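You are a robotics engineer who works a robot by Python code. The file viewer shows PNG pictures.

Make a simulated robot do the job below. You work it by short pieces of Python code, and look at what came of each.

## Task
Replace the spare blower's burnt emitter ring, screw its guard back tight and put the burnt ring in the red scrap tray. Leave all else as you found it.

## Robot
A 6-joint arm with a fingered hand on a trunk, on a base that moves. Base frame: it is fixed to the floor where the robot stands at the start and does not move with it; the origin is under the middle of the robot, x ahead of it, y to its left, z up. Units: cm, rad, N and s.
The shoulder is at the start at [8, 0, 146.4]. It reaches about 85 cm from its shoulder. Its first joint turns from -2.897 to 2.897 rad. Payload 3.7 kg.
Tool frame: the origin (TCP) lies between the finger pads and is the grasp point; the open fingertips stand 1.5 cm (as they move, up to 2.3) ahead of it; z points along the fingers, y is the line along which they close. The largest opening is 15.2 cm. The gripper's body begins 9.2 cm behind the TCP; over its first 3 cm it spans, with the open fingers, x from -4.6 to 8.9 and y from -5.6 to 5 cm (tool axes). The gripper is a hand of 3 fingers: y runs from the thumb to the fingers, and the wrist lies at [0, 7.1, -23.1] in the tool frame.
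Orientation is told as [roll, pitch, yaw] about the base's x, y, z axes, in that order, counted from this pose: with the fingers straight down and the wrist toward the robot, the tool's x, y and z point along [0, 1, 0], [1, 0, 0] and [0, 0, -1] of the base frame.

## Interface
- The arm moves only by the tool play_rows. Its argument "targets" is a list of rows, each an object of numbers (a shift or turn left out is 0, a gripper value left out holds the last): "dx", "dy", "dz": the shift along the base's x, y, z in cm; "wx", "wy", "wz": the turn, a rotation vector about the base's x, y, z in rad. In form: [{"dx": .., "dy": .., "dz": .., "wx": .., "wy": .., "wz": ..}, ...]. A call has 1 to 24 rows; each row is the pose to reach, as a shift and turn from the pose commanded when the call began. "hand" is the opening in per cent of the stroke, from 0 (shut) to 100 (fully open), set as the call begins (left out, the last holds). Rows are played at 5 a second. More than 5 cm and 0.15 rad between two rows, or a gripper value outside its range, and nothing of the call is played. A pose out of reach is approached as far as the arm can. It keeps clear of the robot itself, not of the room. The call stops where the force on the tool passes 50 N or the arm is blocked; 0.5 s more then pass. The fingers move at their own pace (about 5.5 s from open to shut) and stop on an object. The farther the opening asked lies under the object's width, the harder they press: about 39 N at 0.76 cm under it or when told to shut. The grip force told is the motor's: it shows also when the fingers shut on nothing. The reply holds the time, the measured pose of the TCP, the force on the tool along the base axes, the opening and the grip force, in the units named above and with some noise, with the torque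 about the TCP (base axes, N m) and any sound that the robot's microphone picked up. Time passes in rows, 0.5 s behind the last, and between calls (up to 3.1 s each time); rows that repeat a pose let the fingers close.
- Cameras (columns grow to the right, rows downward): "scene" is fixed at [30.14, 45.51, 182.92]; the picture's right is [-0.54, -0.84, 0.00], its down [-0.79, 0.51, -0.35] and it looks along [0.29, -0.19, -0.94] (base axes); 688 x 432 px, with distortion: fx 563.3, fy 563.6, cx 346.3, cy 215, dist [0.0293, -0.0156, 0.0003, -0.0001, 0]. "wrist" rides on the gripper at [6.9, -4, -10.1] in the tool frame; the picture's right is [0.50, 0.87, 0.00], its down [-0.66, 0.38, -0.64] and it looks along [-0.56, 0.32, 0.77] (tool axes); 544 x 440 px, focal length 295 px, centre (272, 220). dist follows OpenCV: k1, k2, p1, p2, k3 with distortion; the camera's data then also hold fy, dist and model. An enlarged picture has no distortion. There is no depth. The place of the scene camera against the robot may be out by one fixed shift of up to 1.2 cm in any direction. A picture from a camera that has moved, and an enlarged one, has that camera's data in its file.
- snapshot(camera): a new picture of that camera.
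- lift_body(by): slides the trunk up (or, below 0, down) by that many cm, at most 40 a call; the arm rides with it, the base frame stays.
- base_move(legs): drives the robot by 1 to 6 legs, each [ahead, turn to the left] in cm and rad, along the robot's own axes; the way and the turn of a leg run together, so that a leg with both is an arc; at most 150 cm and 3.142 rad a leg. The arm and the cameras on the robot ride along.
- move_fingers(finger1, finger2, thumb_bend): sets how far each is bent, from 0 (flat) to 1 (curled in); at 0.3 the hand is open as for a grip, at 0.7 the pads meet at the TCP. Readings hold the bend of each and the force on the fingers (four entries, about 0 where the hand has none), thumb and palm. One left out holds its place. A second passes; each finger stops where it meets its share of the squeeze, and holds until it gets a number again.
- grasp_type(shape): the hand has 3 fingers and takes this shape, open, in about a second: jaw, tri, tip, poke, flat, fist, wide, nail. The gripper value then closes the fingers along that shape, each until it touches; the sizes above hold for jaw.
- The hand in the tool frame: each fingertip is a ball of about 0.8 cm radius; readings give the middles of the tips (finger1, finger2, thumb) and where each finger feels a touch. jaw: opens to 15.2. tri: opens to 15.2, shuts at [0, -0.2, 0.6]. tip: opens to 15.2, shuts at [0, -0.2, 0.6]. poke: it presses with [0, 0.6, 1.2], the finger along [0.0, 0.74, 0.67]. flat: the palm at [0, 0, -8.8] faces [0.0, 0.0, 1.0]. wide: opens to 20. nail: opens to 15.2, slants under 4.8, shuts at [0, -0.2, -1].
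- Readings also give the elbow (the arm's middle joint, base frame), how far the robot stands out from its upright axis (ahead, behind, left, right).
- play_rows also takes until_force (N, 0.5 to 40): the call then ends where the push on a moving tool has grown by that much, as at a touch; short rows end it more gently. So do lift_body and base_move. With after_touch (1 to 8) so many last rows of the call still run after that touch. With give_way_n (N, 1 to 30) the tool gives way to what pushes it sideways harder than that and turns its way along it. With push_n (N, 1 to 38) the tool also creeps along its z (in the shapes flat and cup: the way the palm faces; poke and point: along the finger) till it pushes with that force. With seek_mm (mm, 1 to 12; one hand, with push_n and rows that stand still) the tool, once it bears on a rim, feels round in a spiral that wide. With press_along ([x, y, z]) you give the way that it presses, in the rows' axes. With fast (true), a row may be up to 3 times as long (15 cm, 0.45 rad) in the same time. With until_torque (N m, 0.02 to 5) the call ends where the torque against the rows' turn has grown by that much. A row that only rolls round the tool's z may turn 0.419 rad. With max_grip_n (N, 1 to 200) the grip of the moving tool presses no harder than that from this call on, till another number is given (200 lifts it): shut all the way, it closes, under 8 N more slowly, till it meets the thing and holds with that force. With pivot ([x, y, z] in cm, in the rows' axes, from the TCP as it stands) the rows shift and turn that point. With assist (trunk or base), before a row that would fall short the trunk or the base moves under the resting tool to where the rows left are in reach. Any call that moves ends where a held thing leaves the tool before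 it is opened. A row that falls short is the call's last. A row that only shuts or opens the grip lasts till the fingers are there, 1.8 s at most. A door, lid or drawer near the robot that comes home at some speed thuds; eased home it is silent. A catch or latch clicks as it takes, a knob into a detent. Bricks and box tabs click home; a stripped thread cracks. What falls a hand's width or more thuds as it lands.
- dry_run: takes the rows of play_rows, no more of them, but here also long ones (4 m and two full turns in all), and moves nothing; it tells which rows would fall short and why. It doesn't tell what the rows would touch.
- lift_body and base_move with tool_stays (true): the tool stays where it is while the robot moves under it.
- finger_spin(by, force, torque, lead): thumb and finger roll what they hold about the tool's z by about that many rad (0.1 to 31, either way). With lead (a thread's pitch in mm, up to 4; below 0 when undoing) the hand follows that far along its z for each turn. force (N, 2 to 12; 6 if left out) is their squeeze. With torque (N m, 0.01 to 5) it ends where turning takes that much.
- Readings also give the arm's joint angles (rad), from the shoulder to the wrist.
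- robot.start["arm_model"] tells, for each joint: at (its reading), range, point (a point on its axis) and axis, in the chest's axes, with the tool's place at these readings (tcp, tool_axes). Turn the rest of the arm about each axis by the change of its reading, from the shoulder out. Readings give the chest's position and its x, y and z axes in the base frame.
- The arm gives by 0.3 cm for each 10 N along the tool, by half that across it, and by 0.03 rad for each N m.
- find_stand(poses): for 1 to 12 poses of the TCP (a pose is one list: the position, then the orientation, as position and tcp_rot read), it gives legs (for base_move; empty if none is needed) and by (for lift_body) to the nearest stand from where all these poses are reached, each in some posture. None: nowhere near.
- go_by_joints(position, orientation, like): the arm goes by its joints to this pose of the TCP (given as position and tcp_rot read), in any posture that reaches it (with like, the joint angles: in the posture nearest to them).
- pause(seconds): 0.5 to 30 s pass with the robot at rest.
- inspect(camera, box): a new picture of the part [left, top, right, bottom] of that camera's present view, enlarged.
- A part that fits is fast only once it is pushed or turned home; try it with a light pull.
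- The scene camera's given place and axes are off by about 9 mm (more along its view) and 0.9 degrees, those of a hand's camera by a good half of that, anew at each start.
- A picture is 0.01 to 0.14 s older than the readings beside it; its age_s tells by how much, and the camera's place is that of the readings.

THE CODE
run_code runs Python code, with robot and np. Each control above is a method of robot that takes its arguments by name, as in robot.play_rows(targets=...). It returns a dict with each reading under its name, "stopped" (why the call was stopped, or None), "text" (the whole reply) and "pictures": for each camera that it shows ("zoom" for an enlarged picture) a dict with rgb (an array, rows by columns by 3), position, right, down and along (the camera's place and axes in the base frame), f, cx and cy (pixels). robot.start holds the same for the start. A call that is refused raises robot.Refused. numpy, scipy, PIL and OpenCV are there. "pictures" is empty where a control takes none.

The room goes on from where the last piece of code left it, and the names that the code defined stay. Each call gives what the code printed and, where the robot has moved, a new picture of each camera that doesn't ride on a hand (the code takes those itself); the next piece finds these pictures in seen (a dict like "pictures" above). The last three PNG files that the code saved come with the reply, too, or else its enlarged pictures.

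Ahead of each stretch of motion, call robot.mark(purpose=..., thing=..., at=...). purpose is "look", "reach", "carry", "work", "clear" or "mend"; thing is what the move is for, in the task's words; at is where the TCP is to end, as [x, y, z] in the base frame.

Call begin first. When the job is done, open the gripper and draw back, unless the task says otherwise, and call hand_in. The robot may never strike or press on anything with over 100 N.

Request:
begin()

```text
The code runs in /workdir/runs/start0.
t: 0.0
position: [53.55, -15.72, 97.91]
tcp_rot: [0.0, 0.0, 0.002]
force: [-1.1, 0.4, 0.1]
wrist_torque: [-0.03, 0.02, 0.0]
finger_gap: 15.21
finger_force: 0.0
shape: jaw
bend: [0.3, 0.3, 0.3]
finger forces: [0.0, 0.1, 0.1, 0.1, 0.1, 0.0]
fingertips: [[7.29, 4.19, 0.64], [-7.25, 4.21, 0.52], [-0.01, -8.41, 0.6]]
joint angles: [0.29, 0.984, 0.0, 0.356, -0.204, -2.011, -0.312]
elbow: [37.21, -8.73, 130.37]
trunk travel left (down, up): [-82.4, 1.6]
robot x, y, heading: [0.1, 0.3, -0.004]
stands out: [66.6, 26.8, 30.4, 30.4]
chest position: [-0.07, -0.05, 146.38]
chest axes: [[1.0, 0.0, 0.0], [0.0, 1.0, 0.0001], [0.0, -0.0001, 1.0]]
at 0 s; pictures: scene
```

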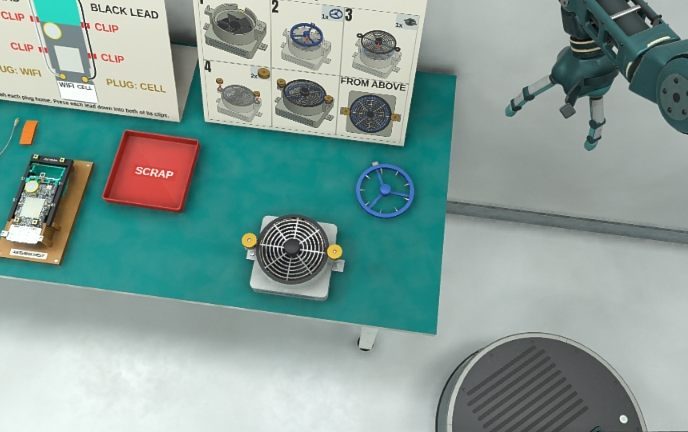

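```python
from PIL import Image
import cv2, json
print({k:(v if k not in('pictures','text') else None) for k,v in robot.start.items()})
p=robot.start['pictures']['scene']
print({k:v for k,v in p.items() if k!='rgb'})
def save(pic,name): Image.fromarray(pic['rgb'].astype(np.uint8)).save(name)
z1=robot.inspect(camera='scene',box=[190,0,430,150]); 
z2=robot.inspect(camera='scene',box=[230,195,360,315]);
z3=robot.inspect(camera='scene',box=[340,150,430,230]);
for z in (z1,z2,z3):
    print({k:(v if k!='rgb' else v.shape) for k,v in z['pictures']['zoom'].items()})
```

```text
{'stopped': None, 'text': None, 't': 0.0, 'position': [53.55, -15.72, 97.91], 'tcp_rot': [0.0, 0.0, 0.002], 'force': [-1.1, 0.4, 0.1], 'wrist_torque': [-0.03, 0.02, 0.0], 'finger_gap': 15.21, 'finger_force': 0.0, 'shape': 'jaw', 'bend': [0.3, 0.3, 0.3], 'finger forces': [0.0, 0.1, 0.1, 0.1, 0.1, 0.0], 'fingertips': [[7.29, 4.19, 0.64], [-7.25, 4.21, 0.52], [-0.01, -8.41, 0.6]], 'joint angles': [0.29, 0.984, 0.0, 0.356, -0.204, -2.011, -0.312], 'elbow': [37.21, -8.73, 130.37], 'trunk travel left (down, up)': [-82.4, 1.6], 'robot x, y, heading': [0.1, 0.3, -0.004], 'stands out': [66.6, 26.8, 30.4, 30.4], 'chest position': [-0.07, -0.05, 146.38], 'chest axes': [[1.0, 0.0, 0.0], [0.0, 1.0, 0.0001], [0.0, -0.0001, 1.0]], 'pictures': None, 'arm_model': {'at': [0.28938, 0.98419, 0.0, 0.35675, -0.20403, -2.0101, -0.31206], 'range': [[-2.86234, 2.86234], [-1.15192, 2.16421], [0.0, 0.0], [0.03491, 2.56563], [-2.86234, 2.86234], [-2.00713, 0.95993], [-3.00197, 3.00197]], 'point': [[7.99, 0.01, 9.83], [7.99, 0.01, 0.01], [16.17, -2.43, -5.66], [37.1, -8.66, -15.97], [44.14, -10.76, -21.29], [60.75, -15.7, -25.34], [56.25, -15.7, -30.71]], 'axis': [[0.0, -0.0001, -1.0], [-0.2854, -0.9584, 0.0], [0.0, 0.0, 0.0], [-0.2854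, -0.9584, 0.0], [0.9332, -0.2779, -0.2279], [-0.2352, -0.9517, 0.1973], [-0.6427, 0.0, -0.7661]], 'slides': [False, False, False, False, False, False, False], 'tcp': [53.68, -15.7, -48.4], 'tool_axes': [[0.0, 1.0, 0.0], [1.0, 0.0, 0.0001], [0.0001, 0.0, -1.0]]}}
{'position': array([ 30.14,  45.51, 182.92]), 'right': array([-0.5433, -0.8395,  0.    ]), 'down': array([-0.7872,  0.5095, -0.3474]), 'along': array([ 0.2916, -0.1887, -0.9377]), 'f': 563.3, 'cx': 346.3, 'cy': 215.0, 'fy': 563.6, 'dist': array([ 0.0293, -0.0156,  0.0003, -0.0001,  0.    ]), 'model': 'radial', 'age_s': 0.016}
{'position': array([ 30.14,  45.51, 182.92]), 'right': array([-0.5433, -0.8395,  0.    ]), 'down': array([-0.7872,  0.5095, -0.3474]), 'along': array([ 0.2916, -0.1887, -0.9377]), 'f': 1617.5, 'cx': 447.7, 'cy': 616.9, 'age_s': 0.016, 'rgb': (433, 688, 3)}
{'position': array([ 30.14,  45.51, 182.92]), 'right': array([-0.5433, -0.8395,  0.    ]), 'down': array([-0.7872,  0.5095, -0.3474]), 'along': array([ 0.2916, -0.1887, -0.9377]), 'f': 2035.6, 'cx': 529.0, 'cy': 72.2, 'age_s': 0.016, 'rgb': (433, 688, 3)}
{'position': array([ 30.14,  45.51, 182.92]), 'right': array([-0.5433, -0.8395,  0.    ]), 'down': array([-0.7872,  0.5095, -0.3474]), 'along': array([ 0.2916, -0.1887, -0.9377]), 'f': 3053.3, 'cx': 134.2, 'cy': 351.8, 'age_s': 0.016, 'rgb': (433, 688, 3)}
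at 0 s; pictures: 002_zoom.png, 003_zoom.png, 004_zoom.png
```

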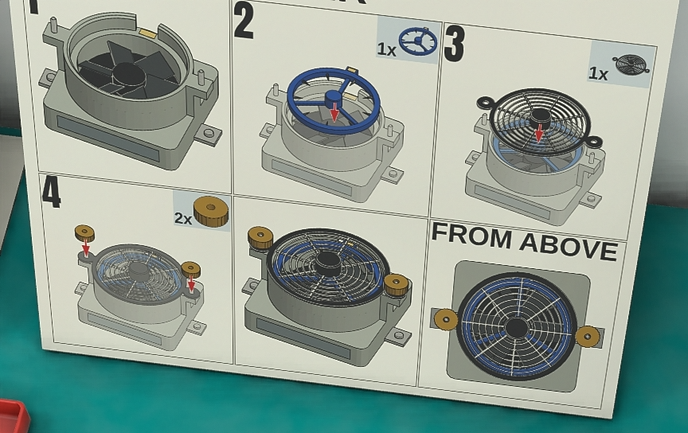

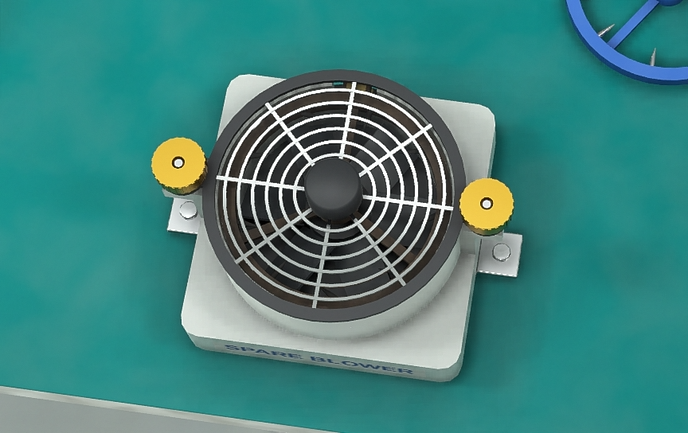

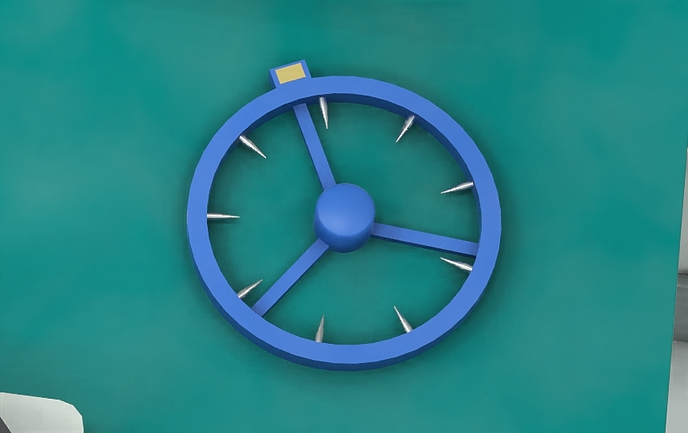

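```python
z1=robot.inspect(camera='scene',box=[195,0,275,65]); 
z2=robot.inspect(camera='scene',box=[268,0,348,75]);
w=robot.snapshot(camera='wrist')
save(z1['pictures']['zoom'],'a.png');save(z2['pictures']['zoom'],'b.png');save(w['pictures']['wrist'],'c.png')
print({k:v for k,v in w['pictures']['wrist'].items() if k!='rgb'})
```

```text
{'position': array([ 49.73,  -8.81, 108.14]), 'right': array([ 8.653e-01,  5.012e-01, -5.000e-04]), 'down': array([ 0.3836, -0.6618,  0.6441]), 'along': array([ 0.3225, -0.5575, -0.7649]), 'f': 294.6, 'cx': 272.0, 'cy': 220.0, 'age_s': 0.026}
at 0 s; pictures: a.png, b.png, c.png
```

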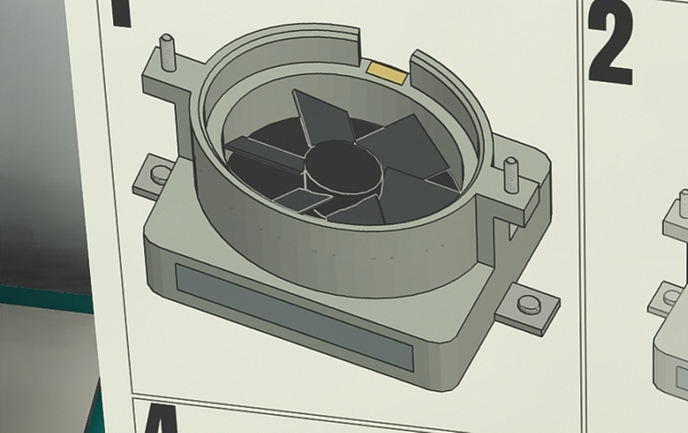

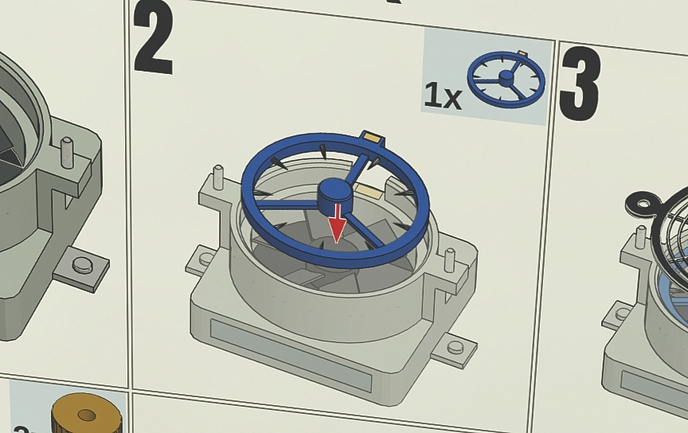

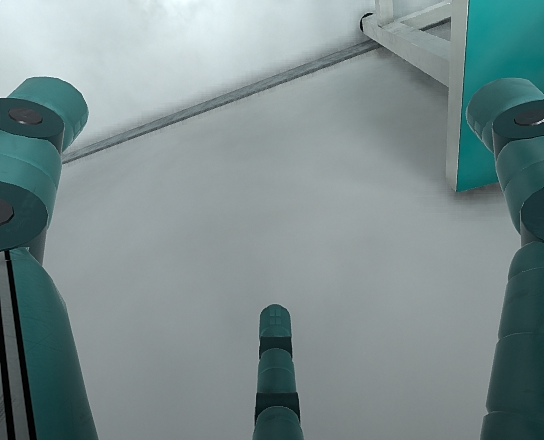

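```python
def ray(p,u,v):
    if 'dist' in p:
        K=np.array([[p['f'],0,p['cx']],[0,p.get('fy',p['f']),p['cy']],[0,0,1]])
        x,y=cv2.undistortPoints(np.array([[[u,v]]],float),K,np.array(p['dist']))[0,0]
    else:
        x=(u-p['cx'])/p['f'];y=(v-p['cy'])/p['f']
    d=np.array(p['along'])+x*np.array(p['right'])+y*np.array(p['down'])
    return np.array(p['position'],float),d/np.linalg.norm(d)
def onz(p,u,v,z):
    o,d=ray(p,u,v);return o+d*(z-o[2])/d[2]
def tri(obs):
    A=np.zeros((3,3));b=np.zeros(3);rs=[]
    for p,u,v in obs:
        o,d=ray(p,u,v);M=np.eye(3)-np.outer(d,d);A+=M;b+=M@o;rs.append((o,M))
    X=np.linalg.solve(A,b)
    return X,[float(np.linalg.norm(M@(X-o))) for o,M in rs]
def proj(p,X):
    d=np.array(X,float)-p['position'];z=d@p['along']
    x=d@p['right']/z;y=d@p['down']/z
    if 'dist' in p:
        k=p['dist'];r2=x*x+y*y;s=1+k[0]*r2+k[1]*r2*r2;x=x*s;y=y*s
    return np.stack([p['cx']+p['f']*x,p['cy']+p['f']*y],-1)
np.set_printoptions(precision=3,suppress=True)
S0=robot.start['pictures']['scene'];W0=w['pictures']['wrist']
za=robot.inspect(camera='scene',box=[420,50,490,100])['pictures']['zoom']
zb=robot.inspect(camera='wrist',box=[420,150,500,220])['pictures']['zoom']
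zc=robot.inspect(camera='scene',box=[340,290,470,370])['pictures']['zoom']
print(tri([(S0,456,74),(W0,457,190)]))
```

```text
(array([ 77.62 , -14.081,  78.996]), [1.0924858706403693, 1.092485870640361])
at 0 s; pictures: 008_zoom.png, 009_zoom.png, 010_zoom.png
```

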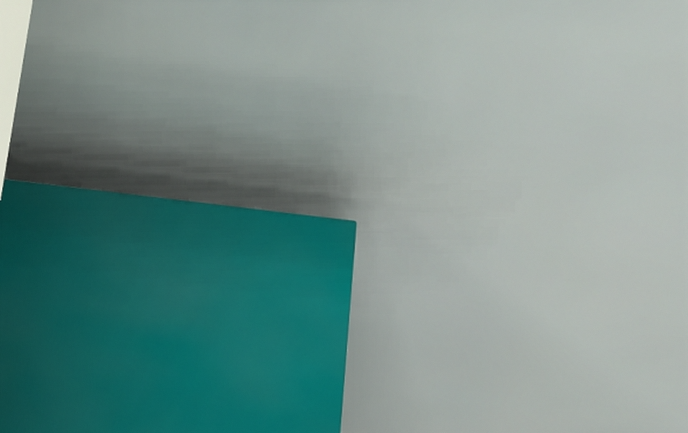

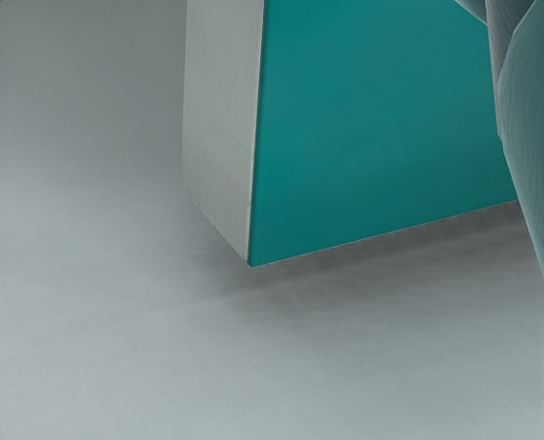

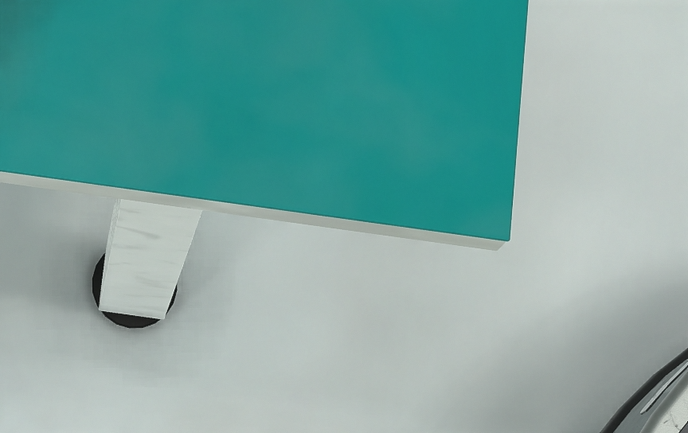

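```python
for zt in (75,78,81):
    print('zt',zt)
    for n,(u,v,h) in dict(cFR=(456,74,0),cNR=(437,333,0),nearL=(0,276,0),ring=(385,190,1),nutL=(249,240,7),nutR=(334.5,251.5,7),knob=(292,246,8),tray=(153,172,0),tabL=(251.5,253,0.3),tabR=(339,265,.3),cardL=(205,122,0),cardR=(403,145,0)).items():
        print(n,onz(S0,u,v,zt+h))
```

```text
zt 75
cFR [ 78.649 -15.225  75.   ]
cNR [34.395 22.313 75.   ]
nearL [89.72  87.275 75.   ]
ring [63.666 14.329 76.   ]
nutL [67.251 43.259 82.   ]
nutR [56.627 30.992 82.   ]
knob [61.54  37.177 83.   ]
tray [93.77  52.573 75.   ]
tabL [67.084 44.026 75.3  ]
tabR [55.567 30.771 75.3  ]
cardL [98.427 37.847 75.   ]
cardR [70.513  4.928 75.   ]
zt 78
cFR [ 77.301 -13.537  78.   ]
cNR [34.277 22.958 78.   ]
nearL [88.063 86.114 78.   ]
ring [62.725 15.204 79.   ]
nutL [66.148 43.326 85.   ]
nutR [55.84  31.424 85.   ]
knob [60.597 37.427 86.   ]
tray [92.001 52.376 78.   ]
tabL [66.054 44.068 78.3  ]
tabR [54.858 31.182 78.3  ]
cardL [96.529 38.06  78.   ]
cardR [69.391  6.056 78.   ]
zt 81
cFR [ 75.952 -11.849  81.   ]
cNR [34.159 23.602 81.   ]
nearL [86.407 84.953 81.   ]
ring [61.784 16.079 82.   ]
nutL [65.044 43.392 88.   ]
nutR [55.052 31.855 88.   ]
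knob [59.654 37.677 89.   ]
tray [90.232 52.18  81.   ]
tabL [65.024 44.109 81.3  ]
tabR [54.149 31.593 81.3  ]
cardL [94.63  38.273 81.   ]
cardR [68.268  7.184 81.   ]
at 0 s; pictures: none, as the robot has not moved
```

```python
from scipy.spatial.transform import Rotation as Rot
from scipy.optimize import least_squares
AM=robot.start['arm_model']
q0=np.array(AM['at']);RG=np.array(AM['range']);PT=np.array(AM['point']);AX=np.array(AM['axis'])
R0=np.array([[0,1,0],[1,0,0],[0,0,-1.]]).T
def Rtool(rpy): return Rot.from_euler('xyz',rpy).as_matrix()@R0
def fk(q,full=False):
    R=np.eye(3);t=np.zeros(3);pts=[]
    for i in range(7):
        pts.append(R@PT[i]+t)
        if i==2: continue
        Ri=Rot.from_rotvec(AX[i]/np.linalg.norm(AX[i])*(q[i]-q0[i])).as_matrix()
        ti=PT[i]-Ri@PT[i]
        t=R@ti+t;R=R@Ri
    P=R@np.array(AM['tcp'])+t;RR=R@np.array(AM['tool_axes']).T
    return (P,RR,np.array(pts)) if full else (P,RR)
idx=[0,1,3,4,5,6]
def ik(P,R,qi):
    def f(x):
        q=np.zeros(7);q[idx]=x;p,r=fk(q)
        return np.r_[p-P,30*Rot.from_matrix(r@R.T).as_rotvec()]
    x0=np.clip(np.array(qi)[idx],RG[idx,0]+1e-3,RG[idx,1]-1e-3)
    s=least_squares(f,x0,bounds=(RG[idx,0],RG[idx,1]))
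    q=np.zeros(7);q[idx]=s.x
    return q,np.linalg.norm(s.fun)
def ikw(P,yaw,base,zc,qi):
    Rz=Rot.from_euler('z',base[2]).as_matrix()
    return ik(Rz.T@(np.array(P)-[base[0],base[1],zc]),Rz.T@Rtool([0,0,yaw]),qi)
for yaw in (0,-0.7,0.9,-2.2,1.6,2.44,3.14):
    poses=[[66,43.3,85,0,0,yaw],[55.8,31.4,85,0,0,yaw],[62.7,15.2,80,0,0,yaw],[92,52.4,82,0,0,yaw],[60,37,97,0,0,yaw]]
    r=robot.find_stand(poses=poses);print(yaw,r['text'])
```

```text
0 legs: None
by: None
-0.7 legs: None
by: None
0.9 legs: [[0.0, 0.845], [90.31, 0.0], [0.0, -0.845]]
by: -10.0
-2.2 legs: None
by: None
1.6 legs: [[0.0, 1.012], [70.75, 0.0], [0.0, -1.012]]
by: -10.0
2.44 legs: [[0.0, 0.927], [75.0, 0.0], [0.0, -0.665]]
by: -10.0
3.14 legs: [[0.0, 1.052], [60.47, 0.0], [0.0, -1.576]]
by: -10.0
at 0 s; pictures: scene
```

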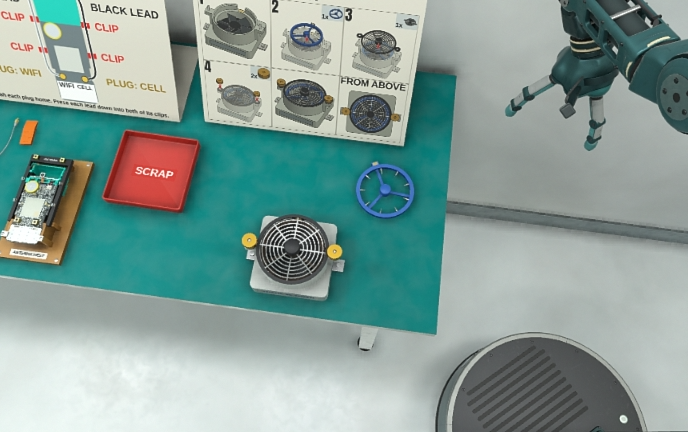

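```python
import time
t0=time.time()
rng=np.random.default_rng(0)
def margin(q): return np.min(np.minimum(q[idx]-RG[idx,0],RG[idx,1]-q[idx]))
seeds=[q0,np.array([0,.5,0,1.2,0,-.8,2.5]),np.array([0,.5,0,1.2,0,-.8,-2.5]),np.array([0,.5,0,1.2,.7,-1.2,1.5]),np.array([0,.5,0,1.2,-.7,-1.2,-1.5]),np.array([0,.5,0,1.2,2,.5,0]),np.array([0,.5,0,1.2,-2,.5,0])]
for dz in (-62,-50,-38):
  print('dz',dz)
  for yaw in (0,0.8,1.57,2.2,2.7,3.14):
    row=[]
    for r in (30,40,50,60,70,75,80,85):
        best=-1
        for s in seeds[:5]:
            q,e=ik(np.array([8+r,0,dz]),Rtool([0,0,yaw]),s)
            if e<0.05: best=max(best,margin(q));break
        row.append('%5.2f'%best)
    print(yaw,' '.join(row))
print(time.time()-t0)
```

```text
dz -62
0 -1.00 -1.00 -1.00 -1.00 -1.00 -1.00 -1.00 -1.00
0.8 -1.00  0.25 -1.00 -1.00 -1.00 -1.00 -1.00 -1.00
1.57  0.33  0.47 -1.00 -1.00 -1.00 -1.00 -1.00 -1.00
2.2  0.73  0.82  0.40 -1.00 -1.00 -1.00 -1.00 -1.00
2.7  0.58  0.55  0.66 -1.00 -1.00 -1.00 -1.00 -1.00
3.14 -1.00 -1.00 -1.00 -1.00 -1.00 -1.00 -1.00 -1.00
dz -50
0 -1.00 -1.00 -1.00 -1.00 -1.00 -1.00 -1.00 -1.00
0.8 -1.00 -1.00 -1.00 -1.00 -1.00 -1.00 -1.00 -1.00
1.57 -1.00  0.10  0.32 -1.00 -1.00 -1.00 -1.00 -1.00
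2.2  0.36  0.45  0.61 -1.00 -1.00 -1.00 -1.00 -1.00
2.7  0.39  0.37  0.40  0.49 -1.00 -1.00 -1.00 -1.00
3.14 -1.00 -1.00 -1.00 -1.00 -1.00 -1.00 -1.00 -1.00
dz -38
0 -1.00 -1.00 -1.00 -1.00 -1.00 -1.00 -1.00 -1.00
0.8 -1.00 -1.00 -1.00 -1.00 -1.00 -1.00 -1.00 -1.00
1.57 -1.00 -1.00  0.01 -1.00 -1.00 -1.00 -1.00 -1.00
2.2 -1.00  0.10  0.28  0.59 -1.00 -1.00 -1.00 -1.00
2.7  0.12  0.22  0.27  0.35 -1.00 -1.00 -1.00 -1.00
3.14 -1.00 -1.00 -1.00 -1.00 -1.00 -1.00 -1.00 -1.00
13.934145212173462
at 0 s; pictures: none, as the robot has not moved
```

```python
C0=onz(S0,437,333,78)[:2];eL=onz(S0,0,276,78)[:2]-C0;eL/=np.linalg.norm(eL);eD=np.array([eL[1],-eL[0]]);HD=np.arctan2(eD[1],eD[0])
def T2B(l,d,z=None):
    p=C0+l*eL+d*eD
    return p if z is None else np.r_[p,z]
def B2T(p): return np.array([(np.array(p)[:2]-C0)@eL,(np.array(p)[:2]-C0)@eD])
print(HD,[ (n,B2T(onz(S0,u,v,78+h))) for n,(u,v,h) in dict(ring=(385,190,1),nutL=(249,240,7),nutR=(334.5,251.5,7),tray=(153,172,0),t1=(103,198,2),t2=(181,212,2),t3=(200,139,2),cardL=(205,122,0),cardR=(403,145,0),board=(62,264,0)).items()])
qs=np.array([0,.5,0,1.2,.7,-1.2,1.5])
for s in seeds:
    print(ik(np.array([50,0,-50]),Rtool([0,0,2.3]),s))
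```

```text
-0.7054426578479503 [('ring', array([12.542, 26.685])), ('nutL', array([36.171, 11.058])), ('nutR', array([20.426, 10.927])), ('tray', array([59.824, 24.872])), ('t1', array([67.227, 17.318])), ('t2', array([51.468, 16.437])), ('t3', array([51.309, 32.545])), ('cardL', array([51.86 , 37.602])), ('cardR', array([ 9.899, 37.691])), ('board', array([72.152,  3.763]))]
(array([-0.14 ,  0.249,  0.   ,  1.656, -0.566, -1.485, -2.233]), np.float64(5.687986590390767e-12))
(array([ 0.475, -0.064,  0.   ,  1.763,  0.39 , -0.874,  3.002]), np.float64(21.790981771115707))
(array([-0.14 ,  0.249,  0.   ,  1.656, -0.566, -1.485, -2.233]), np.float64(3.689756563022575e-14))
(array([-0.023,  0.093,  0.   ,  1.569,  2.633,  0.96 ,  0.947]), np.float64(10.502956613892694))
(array([-0.14 ,  0.249,  0.   ,  1.656, -0.566, -1.485, -2.233]), np.float64(5.771421450141264e-13))
(array([-0.023,  0.093,  0.   ,  1.569,  2.633,  0.96 ,  0.947]), np.float64(10.502956620328197))
(array([ 0.373,  0.031,  0.   ,  1.698, -2.862,  0.96 ,  0.28 ]), np.float64(18.059323252811854))
at 0 s; pictures: none, as the robot has not moved
```

```python
qs=np.array([-0.14,0.249,0,1.656,-0.566,-1.485,-2.233])
def score(l,d,zc,psi,verbose=False):
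    b=np.r_[T2B(l,d),HD];out=[]
    tasks=[('nL',36.2,11,85,psi),('nL-',36.2,11,85,psi-.35),('nL+',36.2,11,85,psi+.35),('nR-',20.4,11,85,psi-.35),('nR+',20.4,11,85,psi+.35),('up',28,11,96,psi),('ring',12.5,26.7,80,psi-.0),('ringup',12.5,26.7,92,psi-.0),('ins',28,11,90,psi-.47),('tray',58.5,24,81,psi+.4),('trayup',58.5,24,92,psi+.4)]
    for n,a,c,z,y in tasks:
        q,e=ikw(T2B(a,c,z),HD+y,b,zc,qs);m=margin(q) if e<.05 else -e
        out.append(m)
        if verbose: print(n,q,round(m,2))
    return min(out)
res=[]
for l in (28,32,36):
  for d in (-31,-34,-37):
    for zc in (134,138,142):
      for psi in (2.1,2.3,2.5):
        res.append((score(l,d,zc,psi),l,d,zc,psi))
res.sort(reverse=True);print(res[:12]);score(*res[0][1:],verbose=True)
```

```text
[(np.float64(0.14776833558104396), 36, -31, 138, 2.1), (np.float64(0.07510797537420633), 32, -34, 134, 2.3), (np.float64(0.06959512862655215), 32, -31, 138, 2.3), (np.float64(0.0659172380608184), 36, -34, 134, 2.1), (np.float64(0.04779821920326155), 32, -31, 134, 2.3), (np.float64(0.039980884559448926), 36, -31, 134, 2.1), (np.float64(0.013170062539505478), 28, -31, 134, 2.3), (np.float64(-0.6844537429910418), 36, -34, 134, 2.3), (np.float64(-0.6916515689637381), 32, -31, 134, 2.1), (np.float64(-0.749588950038804), 28, -34, 134, 2.5), (np.float64(-0.7968896738927358), 28, -31, 138, 2.5), (np.float64(-0.8187149991118997), 32, -34, 134, 2.1)]
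nL [-0.204  0.044  0.     1.813 -0.655 -1.589 -2.   ] 0.42
nL- [-0.215  0.114  0.     1.726 -0.72  -1.798 -1.719] 0.21
nL+ [-0.163 -0.018  0.     1.883 -0.516 -1.389 -2.317] 0.62
nR- [ 0.258  0.124  0.     1.712 -0.623 -1.509 -2.075] 0.5
nR+ [ 0.371  0.031  0.     1.827 -0.22  -1.194 -2.81 ] 0.19
up [ 0.062  0.143  0.     2.135 -0.579 -1.798 -2.437] 0.21
ring [ 0.361  0.768  0.     0.428 -0.652 -0.73  -2.069] 0.39
ringup [ 0.361  0.633  0.     1.165 -0.44  -1.252 -2.44 ] 0.56
ins [ 0.028  0.149  0.     1.874 -0.731 -1.859 -1.935] 0.15
tray [-0.574  0.712  0.     0.587 -0.727 -1.136 -1.664] 0.55
trayup [-0.574  0.63   0.     1.171 -0.647 -1.528 -1.99 ] 0.48
at 0 s; pictures: none, as the robot has not moved
```

```python
SL,SD=32,-32.5
base=np.r_[T2B(SL,SD),HD];print(base)
for n,a,c,z,y in [('ring',12.5,26.7,80,2.45),('ringup',12.5,26.7,90,2.45),('ins',28,11,91,1.98),('ins',28,11,84,1.98),('tray',59,24,81,3.0),('trayup',59,24,92,3.0),('pre',20.4,11,99,2.2),('gd',50,9,81,2.6)]:
    print(n,*ikw(T2B(a,c,z),HD+y,base,137,qs))
Ptr=np.array([43.4,-11.6,108.5]);qt,e=ikw(Ptr,2.2,[0,0,0],146.4,qs);print(qt,e)
for s in np.linspace(0,1,9):
    P,R,pts=fk(q0+(qt-q0)*s,True);print(P+[0,0,146.4],R[:,2],B2T(P))
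F=base[:2];ch=np.linalg.norm(F);ca=np.arctan2(F[1],F[0])
for al in (0.5,0.6,0.7,0.8):
    Rr=ch/2/np.sin(al);h0=ca+al;cen=Rr*np.array([np.sin(h0),-np.cos(h0)])
    print(al,'start turn',h0,'arc',2*al*Rr,'corner clear',Rr-np.linalg.norm(C0-cen),'last turn',HD-(ca-al))
```

```text
[30.282 68.392 -0.705]
ring [ 0.317  0.641  0.     0.727 -0.357 -0.738 -2.579] 3.702139478901863e-12
ringup [ 0.317  0.589  0.     1.21  -0.261 -1.149 -2.74 ] 1.6802110593676829e-12
ins [-0.076  0.148  0.     1.957 -0.67  -1.781 -2.16 ] 1.797666967076494e-13
ins [-0.076  0.093  0.     1.752 -0.653 -1.576 -1.999] 2.7905246723853382e-14
tray [-0.593  0.745  0.     0.56  -0.612 -0.849 -2.102] 1.7310327828525982e-12
trayup [-0.593  0.664  0.     1.145 -0.466 -1.284 -2.395] 6.614534965154358e-11
pre [ 0.186  0.252  0.     2.164 -0.474 -1.836 -2.65 ] 6.735855064349897e-14
gd [-0.667  0.15   0.     1.565 -0.65  -1.455 -1.942] 3.432040250744511e-14
[ 0.186  0.252  0.     2.169 -0.475 -1.841 -2.653] 1.3286263972930916e-13
[ 53.68 -15.7   98.  ] [ 0.  0. -1.] [-16.851  39.836]
[ 56.273 -14.034  98.008] [ 0.114  0.113 -0.987] [-13.902  40.73 ]
[ 57.502 -12.347  98.716] [ 0.174  0.215 -0.961] [-11.82   40.573]
[ 57.389 -10.866  99.85 ] [ 0.184  0.292 -0.939] [-10.766  39.526]
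[ 56.078  -9.798 101.209] [ 0.157  0.33  -0.931] [-10.802  37.836]
[ 53.795  -9.297 102.7  ] [ 0.109  0.322 -0.941] [-11.902  35.772]
[ 50.786  -9.447 104.335] [ 0.058  0.261 -0.964] [-13.966  33.579]
[ 47.272 -10.243 106.219] [ 0.018  0.151 -0.988] [-16.851  31.419]
[ 43.4 -11.6 108.5] [-0. -0. -1.] [-20.394  29.352]
0.5 start turn 1.6539731642207949 arc 78.00602946177312 corner clear 31.528049702715855 last turn -1.3594158220687453
0.6 start turn 1.753973164220795 arc 79.47985024411321 corner clear 33.51829779619994 last turn -1.2594158220687452
0.7 start turn 1.8539731642207948 arc 81.27270766069867 corner clear 35.55637691170847 last turn -1.1594158220687452
0.8 start turn 1.953973164220795 arc 83.41315151796569 corner clear 37.63698336072355 last turn -1.059415822068745
at 0 s; pictures: none, as the robot has not moved
```

```python
def show(r,keys=('t','position','tcp_rot','force','wrist_torque','finger_gap','finger_force','stopped')):
    print({k:r.get(k) for k in keys})
robot.mark(purpose='reach',thing="spare blower's guard nut",at=[float(v) for v in T2B(20.4,11,99)])
r=robot.go_by_joints(position=[43.4,-11.6,108.5],orientation=[0,0,2.2],like=[float(v) for v in qt]);print(r['text'])
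W1=robot.snapshot(camera='wrist')['pictures']['wrist'];save(W1,'w.png')
```

```text
t: 3.5
position: [43.39, -11.61, 108.54]
tcp_rot: [0.005, 0.002, 2.202]
force: [-0.2, 1.1, 0.3]
wrist_torque: [0.02, 0.0, 0.0]
finger_gap: 15.21
finger_force: 0.0
shape: jaw
bend: [0.3, 0.3, 0.3]
finger forces: [0.0, 0.0, 0.1, 0.0, 0.1, 0.0]
fingertips: [[7.29, 4.19, 0.64], [-7.25, 4.21, 0.52], [-0.01, -8.41, 0.6]]
joint angles: [0.185, 0.251, 0.0, 2.171, -0.478, -1.841, -2.656]
elbow: [19.79, -2.26, 114.0]
trunk travel left (down, up): [-82.4, 1.6]
robot x, y, heading: [0.1, 0.3, -0.004]
stands out: [49.7, 26.8, 30.4, 30.4]
chest position: [-0.07, -0.05, 146.38]
chest axes: [[1.0, 0.0, -0.0001], [0.0, 1.0, 0.0001], [0.0001, -0.0001, 1.0]]
at 3 s; pictures: scene, w.png
```

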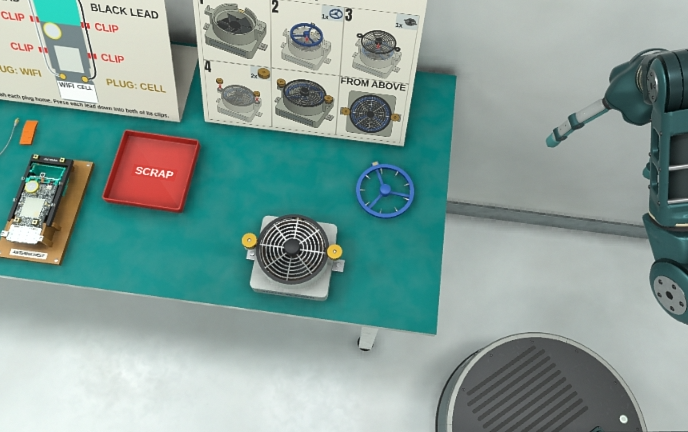

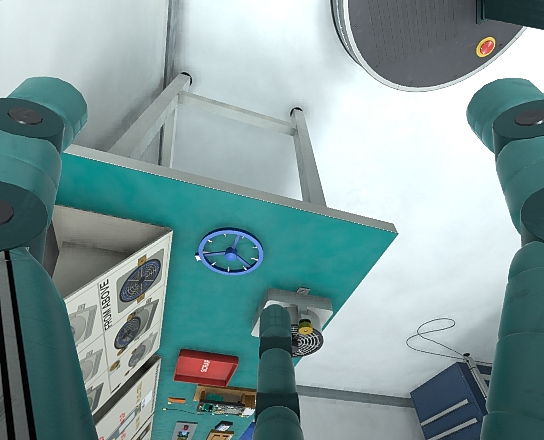

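```python
for n,(u,v) in dict(cab1=(411,393),cab2=(456,364),cable1=(406,342),cable2=(448,318),cable3=(420,333),wall=(350,402),edge=(490,250)).items():
    p=onz(W1,u,v,0);print(n,p,B2T(p))
print(tri([(S0,437,333),(W1,398,233)]),tri([(S0,385.2,188.3),(W1,231,256)]))
za=robot.inspect(camera='wrist',box=[245,275,345,365])['pictures']['zoom']
zb=robot.inspect(camera='wrist',box=[185,210,275,290])['pictures']['zoom']
zc=robot.inspect(camera='wrist',box=[300,240,544,440])['pictures']['zoom']
Z1b,Z1r=za,zb
```

```text
cab1 [ 43.563 342.671   0.   ] [ 249.426 -200.223]
cab2 [ -1.497 290.606   0.   ] [ 180.573 -200.771]
cable1 [ 33.707 232.281   0.   ] [ 158.993 -136.153]
cable2 [  0.92  208.786   0.   ] [ 119.848 -145.881]
cable3 [ 21.881 222.368   0.   ] [ 143.779 -138.73 ]
wall [107.337 341.573   0.   ] [ 289.94  -150.958]
edge [-25.047 143.178  -0.   ] [  53.062 -123.112]
(array([34.052, 23.228, 79.379]), [0.1725219663533069, 0.17252196635331926]) (array([63.124, 15.204, 80.464]), [0.5677041247290822, 0.5677041247290813])
at 3 s; pictures: 022_zoom.png, 023_zoom.png, 024_zoom.png
```

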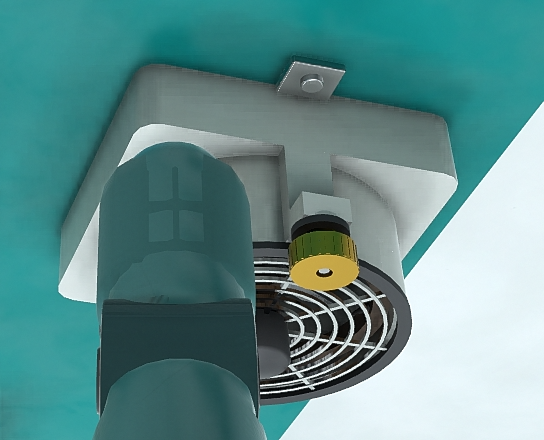

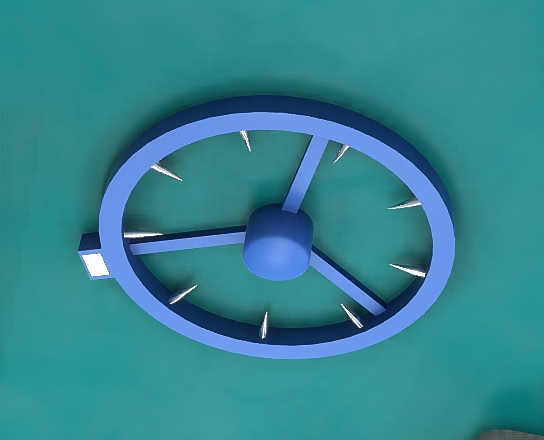

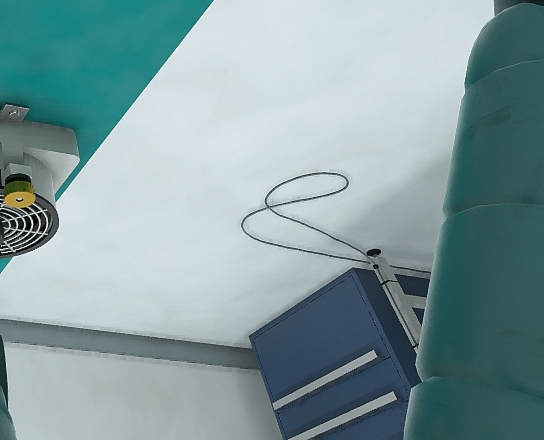

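```python
print(tri([(S0,334.5,251.5),(Z1b,324,272)]))
r=robot.base_move(legs=[[0,1.854],[81.27,-1.4],[0,-1.159]]);print(r['text'])
W2=robot.snapshot(camera='wrist')['pictures']['wrist'];save(W2,'w.png');R2=r
print(B2T(r['chest position']))
```

```text
(array([55.231, 31.906, 88.802]), [0.37956756361125216, 0.3795675636112357])
t: 15.3
position: [56.19, 32.55, 108.53]
tcp_rot: [0.002, 0.002, 1.499]
force: [-0.6, -0.8, -0.2]
wrist_torque: [-0.01, -0.02, -0.01]
finger_gap: 15.21
finger_force: 0.1
shape: jaw
bend: [0.3, 0.3, 0.3]
finger forces: [0.0, 0.0, 0.0, 0.1, 0.0, 0.0]
fingertips: [[7.29, 4.19, 0.64], [-7.25, 4.21, 0.52], [-0.01, -8.41, 0.6]]
joint angles: [0.183, 0.253, 0.0, 2.166, -0.478, -1.84, -2.655]
elbow: [44.16, 54.59, 113.98]
trunk travel left (down, up): [-82.4, 1.6]
robot x, y, heading: [30.1, 69.06, -0.7]
stands out: [49.7, 26.8, 30.4, 30.4]
chest position: [30.32, 69.32, 146.34]
chest axes: [[0.7654, -0.6435, 0.0], [0.6435, 0.7654, -0.0002], [0.0001, 0.0002, 1.0]]
cut short: leg 2
[ 32.731 -33.073]
at 15 s; pictures: scene, w.png
```

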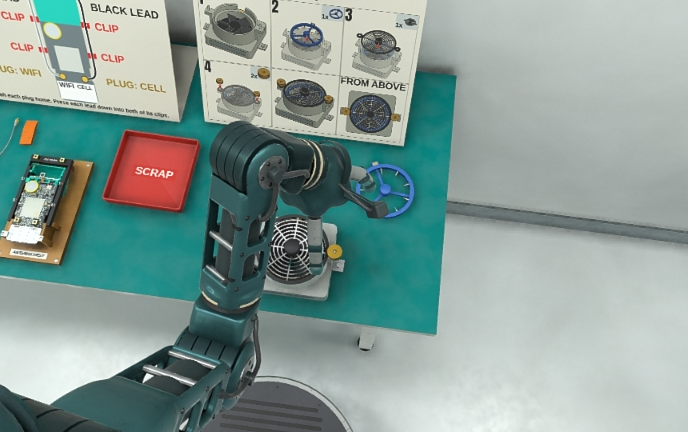

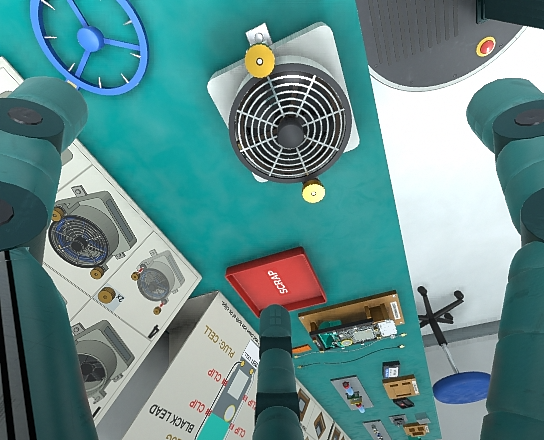

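```python
print(R2['stopped'],R2.keys())
def zoom(box,cam='wrist'): return robot.inspect(camera=cam,box=[int(round(b)) for b in box])['pictures']['zoom']
Z2b=zoom([195,15,375,210]);Z2n=zoom([215,15,305,90]);Z2l=zoom([268,150,358,225]);Z2r=zoom([15,0,165,110])
save(Z2b,'a.png');save(Z2n,'b.png');save(Z2l,'c.png')
for z in (W2,Z2b,Z2n,Z2l):print({k:v for k,v in z.items() if k!='rgb'})
print(robot.snapshot(camera='wrist')['text'])
```

```text
None dict_keys(['stopped', 'text', 't', 'position', 'tcp_rot', 'force', 'wrist_torque', 'finger_gap', 'finger_force', 'shape', 'bend', 'finger forces', 'fingertips', 'joint angles', 'elbow', 'trunk travel left (down, up)', 'robot x, y, heading', 'stands out', 'chest position', 'chest axes', 'cut short', 'pictures'])
{'position': array([ 49.17,  28.8 , 118.71]), 'right': array([-0.44 ,  0.898, -0.   ]), 'down': array([0.69 , 0.338, 0.64 ]), 'along': array([ 0.575,  0.282, -0.768]), 'f': 294.6, 'cx': 272.0, 'cy': 220.0, 'age_s': 0.016}
{'position': array([ 49.17,  28.8 , 118.71]), 'right': array([-0.44 ,  0.898, -0.   ]), 'down': array([0.69 , 0.338, 0.64 ]), 'along': array([ 0.575,  0.282, -0.768]), 'f': 664.7, 'cx': 242.7, 'cy': 462.6, 'age_s': 0.016}
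{'position': array([ 49.17,  28.8 , 118.71]), 'right': array([-0.44 ,  0.898, -0.   ]), 'down': array([0.69 , 0.338, 0.64 ]), 'along': array([ 0.575,  0.282, -0.768]), 'f': 1728.2, 'cx': 342.4, 'cy': 1202.7, 'age_s': 0.016}
{'position': array([ 49.17,  28.8 , 118.71]), 'right': array([-0.44 ,  0.898, -0.   ]), 'down': array([0.69 , 0.338, 0.64 ]), 'along': array([ 0.575,  0.282, -0.768]), 'f': 1728.2, 'cx': 31.5, 'cy': 410.7, 'age_s': 0.016}
taken
at 15 s; pictures: a.png, b.png, c.png
```

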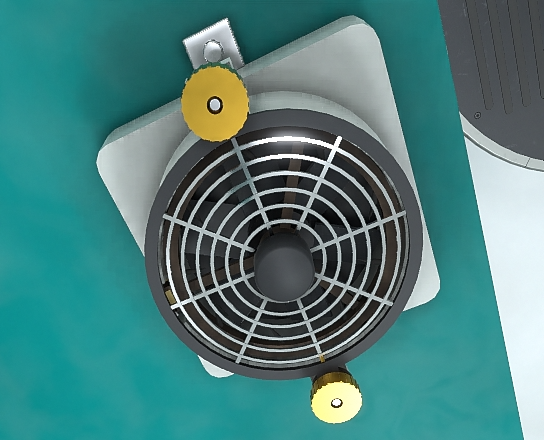

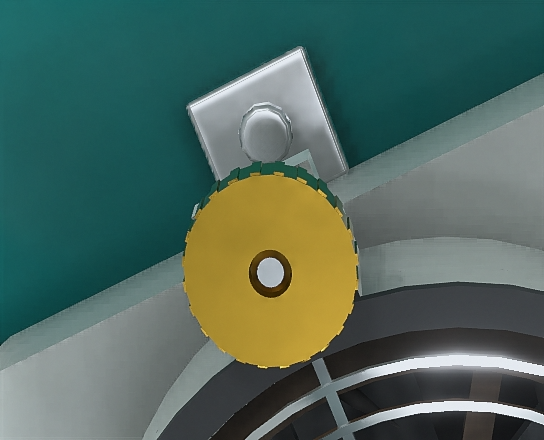

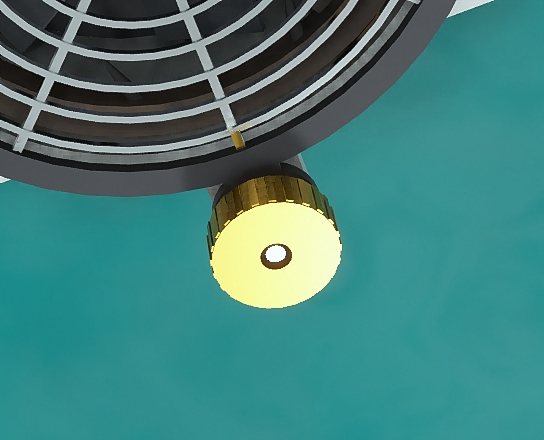

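```python
print(tri([(Z2n,270,273.5),(Z1b,324,272)]),tri([(Z2n,270,273.5),(S0,334.5,251.5)]),tri([(Z2l,276.5,256.5),(S0,249,240)]))
r=robot.grasp_type(shape='tip');print(r['text'])
r=robot.lift_body(by=-8.5);print(r['text']);R3=r
W3=robot.snapshot(camera='wrist')['pictures']['wrist'];save(W3,'w.png')
```

```text
(array([55.061, 30.407, 89.75 ]), [0.09011670256632158, 0.09011670256632492]) (array([56.685, 30.905, 81.52 ]), [0.0684802403779335, 0.0684802403779396]) (array([65.724, 43.217, 87.487]), [0.4881919429675612, 0.48819194296752966])
t: 16.2
position: [56.15, 32.54, 108.53]
tcp_rot: [0.002, 0.002, 1.499]
force: [0.4, -0.6, 0.2]
wrist_torque: [-0.02, 0.0, -0.01]
finger_gap: 15.21
finger_force: 0.1
shape: tip
bend: [0.3, 0.3, 0.3]
finger forces: [0.1, 0.0, 0.0, 0.1, 0.1, 0.1]
fingertips: [[7.29, 4.19, 0.64], [-7.25, 4.21, 0.52], [-0.01, -8.41, 0.6]]
joint angles: [0.183, 0.251, 0.0, 2.168, -0.48, -1.84, -2.653]
elbow: [44.16, 54.59, 113.98]
trunk travel left (down, up): [-82.4, 1.6]
robot x, y, heading: [30.09, 69.07, -0.7]
stands out: [49.7, 26.8, 30.4, 30.4]
chest position: [30.29, 69.3, 146.34]
chest axes: [[0.7654, -0.6435, 0.0], [0.6435, 0.7654, 0.0001], [0.0, -0.0001, 1.0]]
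t: 17.8
position: [56.22, 32.5, 100.0]
tcp_rot: [0.002, 0.002, 1.499]
force: [0.4, 0.7, 0.3]
wrist_torque: [0.03, 0.01, 0.0]
finger_gap: 15.21
finger_force: 0.1
shape: tip
bend: [0.3, 0.3, 0.3]
finger forces: [0.1, 0.0, 0.0, 0.0, 0.1, 0.0]
fingertips: [[7.29, 4.19, 0.64], [-7.25, 4.21, 0.52], [-0.01, -8.41, 0.6]]
joint angles: [0.183, 0.253, 0.0, 2.168, -0.48, -1.841, -2.655]
elbow: [44.05, 54.87, 105.52]
trunk travel left (down, up): [-73.9, 10.1]
robot x, y, heading: [30.09, 69.07, -0.698]
stands out: [49.7, 26.8, 30.4, 30.4]
chest position: [30.45, 69.33, 137.85]
chest axes: [[0.7656, -0.6434, 0.0], [0.6434, 0.7656, 0.0], [0.0, 0.0, 1.0]]
at 18 s; pictures: scene, w.png
```

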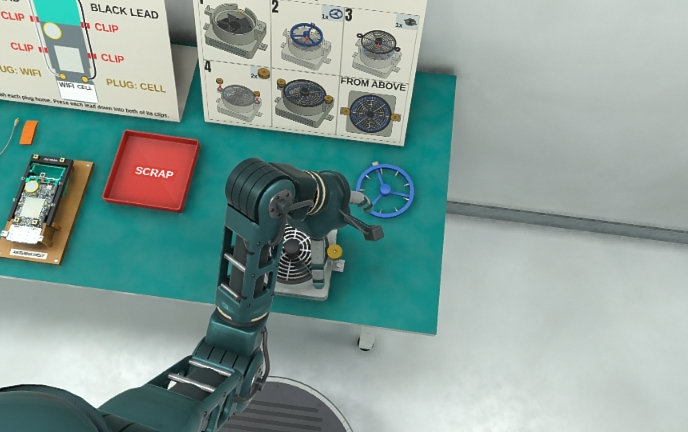

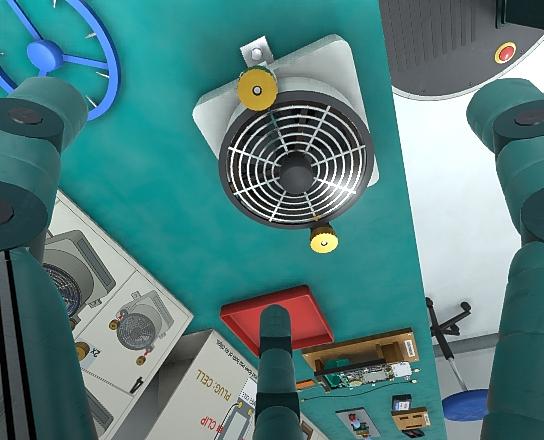

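```python
Z3n=zoom([205,30,315,120]);Z3l=zoom([278,200,368,275]);Z3b=zoom([185,70,400,265]);Z3r=zoom([0,0,150,130]);Z3k=zoom([250,140,340,215]);Z3t=zoom([215,270,345,365])
Z3th=zoom([230,290,320,365])
save(Z3n,'a.png');save(Z3l,'b.png');save(Z3b,'c.png')
```

```text
at 18 s; pictures: a.png, b.png, c.png
```

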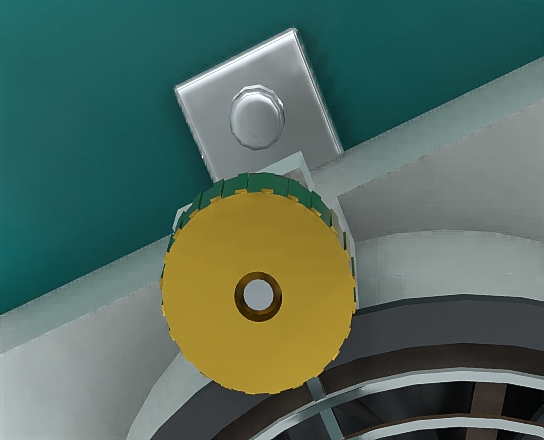

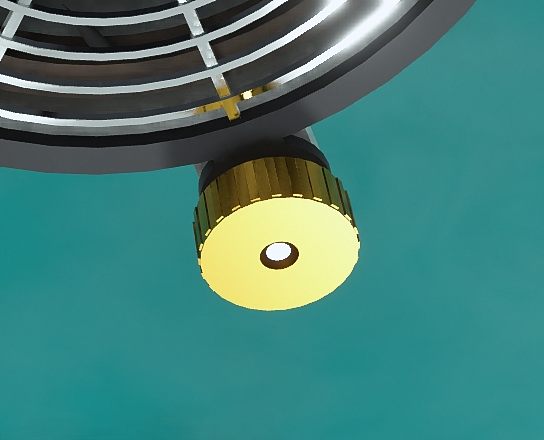

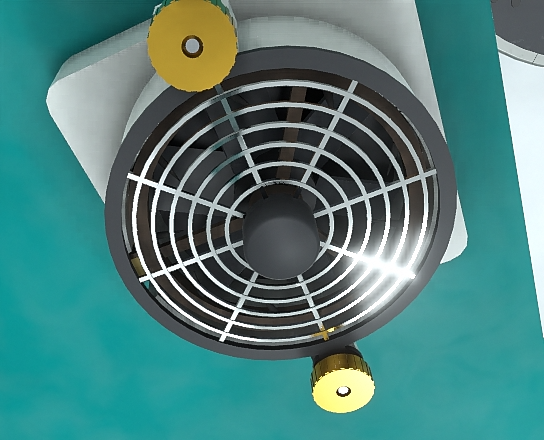

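```python
SZb=dict(position=S0['position'],right=S0['right'],down=S0['down'],along=S0['along'],f=2035.6,cx=529.,cy=72.2)
SZr=dict(SZb,f=3053.3,cx=134.2,cy=351.8)
def tag(g,*ps):
    for p in ps:p['g']=g
tag('S',S0,SZb,SZr);tag(0,W0);tag(1,W1,Z1b,Z1r);tag(2,W2,Z2b,Z2n,Z2l,Z2r);tag(3,W3,Z3n,Z3l,Z3b,Z3r,Z3k,Z3t,Z3th)
OBS={'nutR':[(Z1b,324,272),(Z2n,270,273.5),(Z3n,258.3,296.5),(SZb,486.5,204)],
'nutL':[(Z2l,276.5,256.5),(Z3l,279.3,255.3),(SZb,178,162.5)],
'tA':[(Z3n,174,88),(Z2n,186,107),(Z1b,293,61),(SZb,523,235)],
'tB':[(Z3n,296,28),(Z2n,302,45),(Z1b,346,69),(SZb,518,277)],
'cNR':[(S0,437,333),(W1,398,233)],'cFR':[(S0,456.5,75.5),(W0,457,192)],
's1':[(Z3b,355,82),(Z2b,339,138),(SZb,405,285)],
's2':[(Z3b,128,176),(Z2b,164,215),(SZb,431,125)],
's3':[(Z3b,222,342),(Z2b,237,362),(SZb,267,104)],
's4':[(Z3b,437,172),(Z2b,406,213),(SZb,315,307)],
}
sift=cv2.SIFT_create()
def matches(A,B,ratio=.7):
    ka,da=sift.detectAndCompute(cv2.cvtColor(A['rgb'].astype(np.uint8),cv2.COLOR_RGB2GRAY),None)
    kb,db=sift.detectAndCompute(cv2.cvtColor(B['rgb'].astype(np.uint8),cv2.COLOR_RGB2GRAY),None)
    out=[]
    for m,n in cv2.BFMatcher().knnMatch(da,db,k=2):
        if m.distance<ratio*n.distance:
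            a=np.array(ka[m.queryIdx].pt)+.25;b=np.array(kb[m.trainIdx].pt)+.25
            if np.linalg.norm(a-b)<4: continue
            o=[(A,*a),(B,*b)];X,e=tri(o)
            if np.linalg.norm(proj(A,X)-a)<1.5 and -10<X[2]<105 and (X-A['position'])@A['along']>5: out.append(o)
    return out
mm=matches(W2,W3);print(len(mm))
for i,o in enumerate(mm[::max(1,len(mm)//40)]):OBS['m23_%d'%i]=o
def corr(p,c,pose=None):
    M=np.array([p['right'],p['down'],p['along']]).T
    q=dict(p);pos=p['position']+M@c[:3];M2=M@Rot.from_rotvec(c[3:6]).as_matrix()
    if pose is not None:
        pos=pos+pose[:3];M2=Rot.from_rotvec(pose[3:]).as_matrix()@M2
    q['position']=pos;q['right'],q['down'],q['along']=M2.T
    return q
def bundle(OBS,extra=None,verbose=True):
    names=list(OBS);gs=sorted({p['g'] for o in OBS.values() for p,_,_ in o if p['g']!='S'})
    X0=np.array([tri(OBS[n])[0] for n in names]);ng=len(gs)
    def unpack(x): return x[:6],x[6:12],dict(zip(gs,x[12:12+6*ng].reshape(-1,6))),dict(zip(names,x[12+6*ng:].reshape(-1,3)))
    def f(x):
        cw,cs,ps,X=unpack(x);res=[cw[:3]/.3,cw[3:]/.006,cs[:3]/.9,cs[3:]/.01];cache={}
        for g in gs:
            res+= [ps[g][:3]/([.5,.5,.05] if g<2 else .035),ps[g][3:]/([.002,.002,.006] if g<2 else .0015)]
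        for n in names:
            for p,u,v in OBS[n]:
                if id(p) not in cache: cache[id(p)]=corr(p,cs) if p['g']=='S' else corr(p,cw,ps[p['g']])
                res.append((proj(cache[id(p)],X[n])-[u,v])/(.4 if n[0]=='m' else 1.))
        res.append([(X['nutR'][2]-X['nutL'][2])/.03,(X['tA'][2]-X['tB'][2])/.02,(X['cNR'][2]-X['cFR'][2])/.02])
        if extra: res.append(extra(X,cw))
        return np.concatenate(res)
    s=least_squares(f,np.r_[np.zeros(12+6*ng),X0.ravel()],loss='soft_l1',f_scale=2,x_scale='jac',max_nfev=40)
    sd=np.sqrt(np.diag(np.linalg.pinv(s.jac.T@s.jac)));o=unpack(s.x);so=unpack(sd)
    if verbose:
        print('cost',s.cost,len(s.fun)-len(s.x),'cw',o[0],so[0],'cs',o[1]);print(o[2])
        for n in names:
            if n[0]!='m':print(n,o[3][n],so[3][n])
    return o
cw,cs,ps,X=bundle(OBS)
```

```text
88
cost 41.32535720216518 79 cw [-0.152 -0.004  0.186  0.002  0.005  0.003] [0.254 0.265 0.291 0.003 0.005 0.004] cs [ 0.68  -0.148 -1.899  0.011  0.004 -0.002]
{0: array([-0.205,  0.124, -0.002,  0.   ,  0.   ,  0.   ]), 1: array([-0.051,  0.297,  0.   ,  0.   , -0.   ,  0.   ]), 2: array([-0.006,  0.034, -0.008,  0.002,  0.   , -0.001]), 3: array([ 0.008, -0.036,  0.007, -0.002, -0.   ,  0.001])}
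nutR [54.964 30.566 89.678] [0.256 0.254 0.364]
nutL [64.974 42.199 89.681] [0.291 0.292 0.363]
tA [54.771 28.554 81.246] [0.263 0.258 0.39 ]
tB [52.992 30.074 81.243] [0.263 0.259 0.39 ]
cNR [34.034 21.828 80.937] [0.293 0.308 0.451]
cFR [ 76.776 -14.586  80.938] [0.442 0.45  0.451]
s1 [54.065 35.911 88.163] [0.267 0.267 0.388]
s2 [60.377 30.451 88.172] [0.28  0.261 0.426]
s3 [65.822 36.809 88.22 ] [0.296 0.283 0.393]
s4 [55.395 40.181 88.394] [0.274 0.28  0.376]
at 18 s; pictures: none, as the robot has not moved
```

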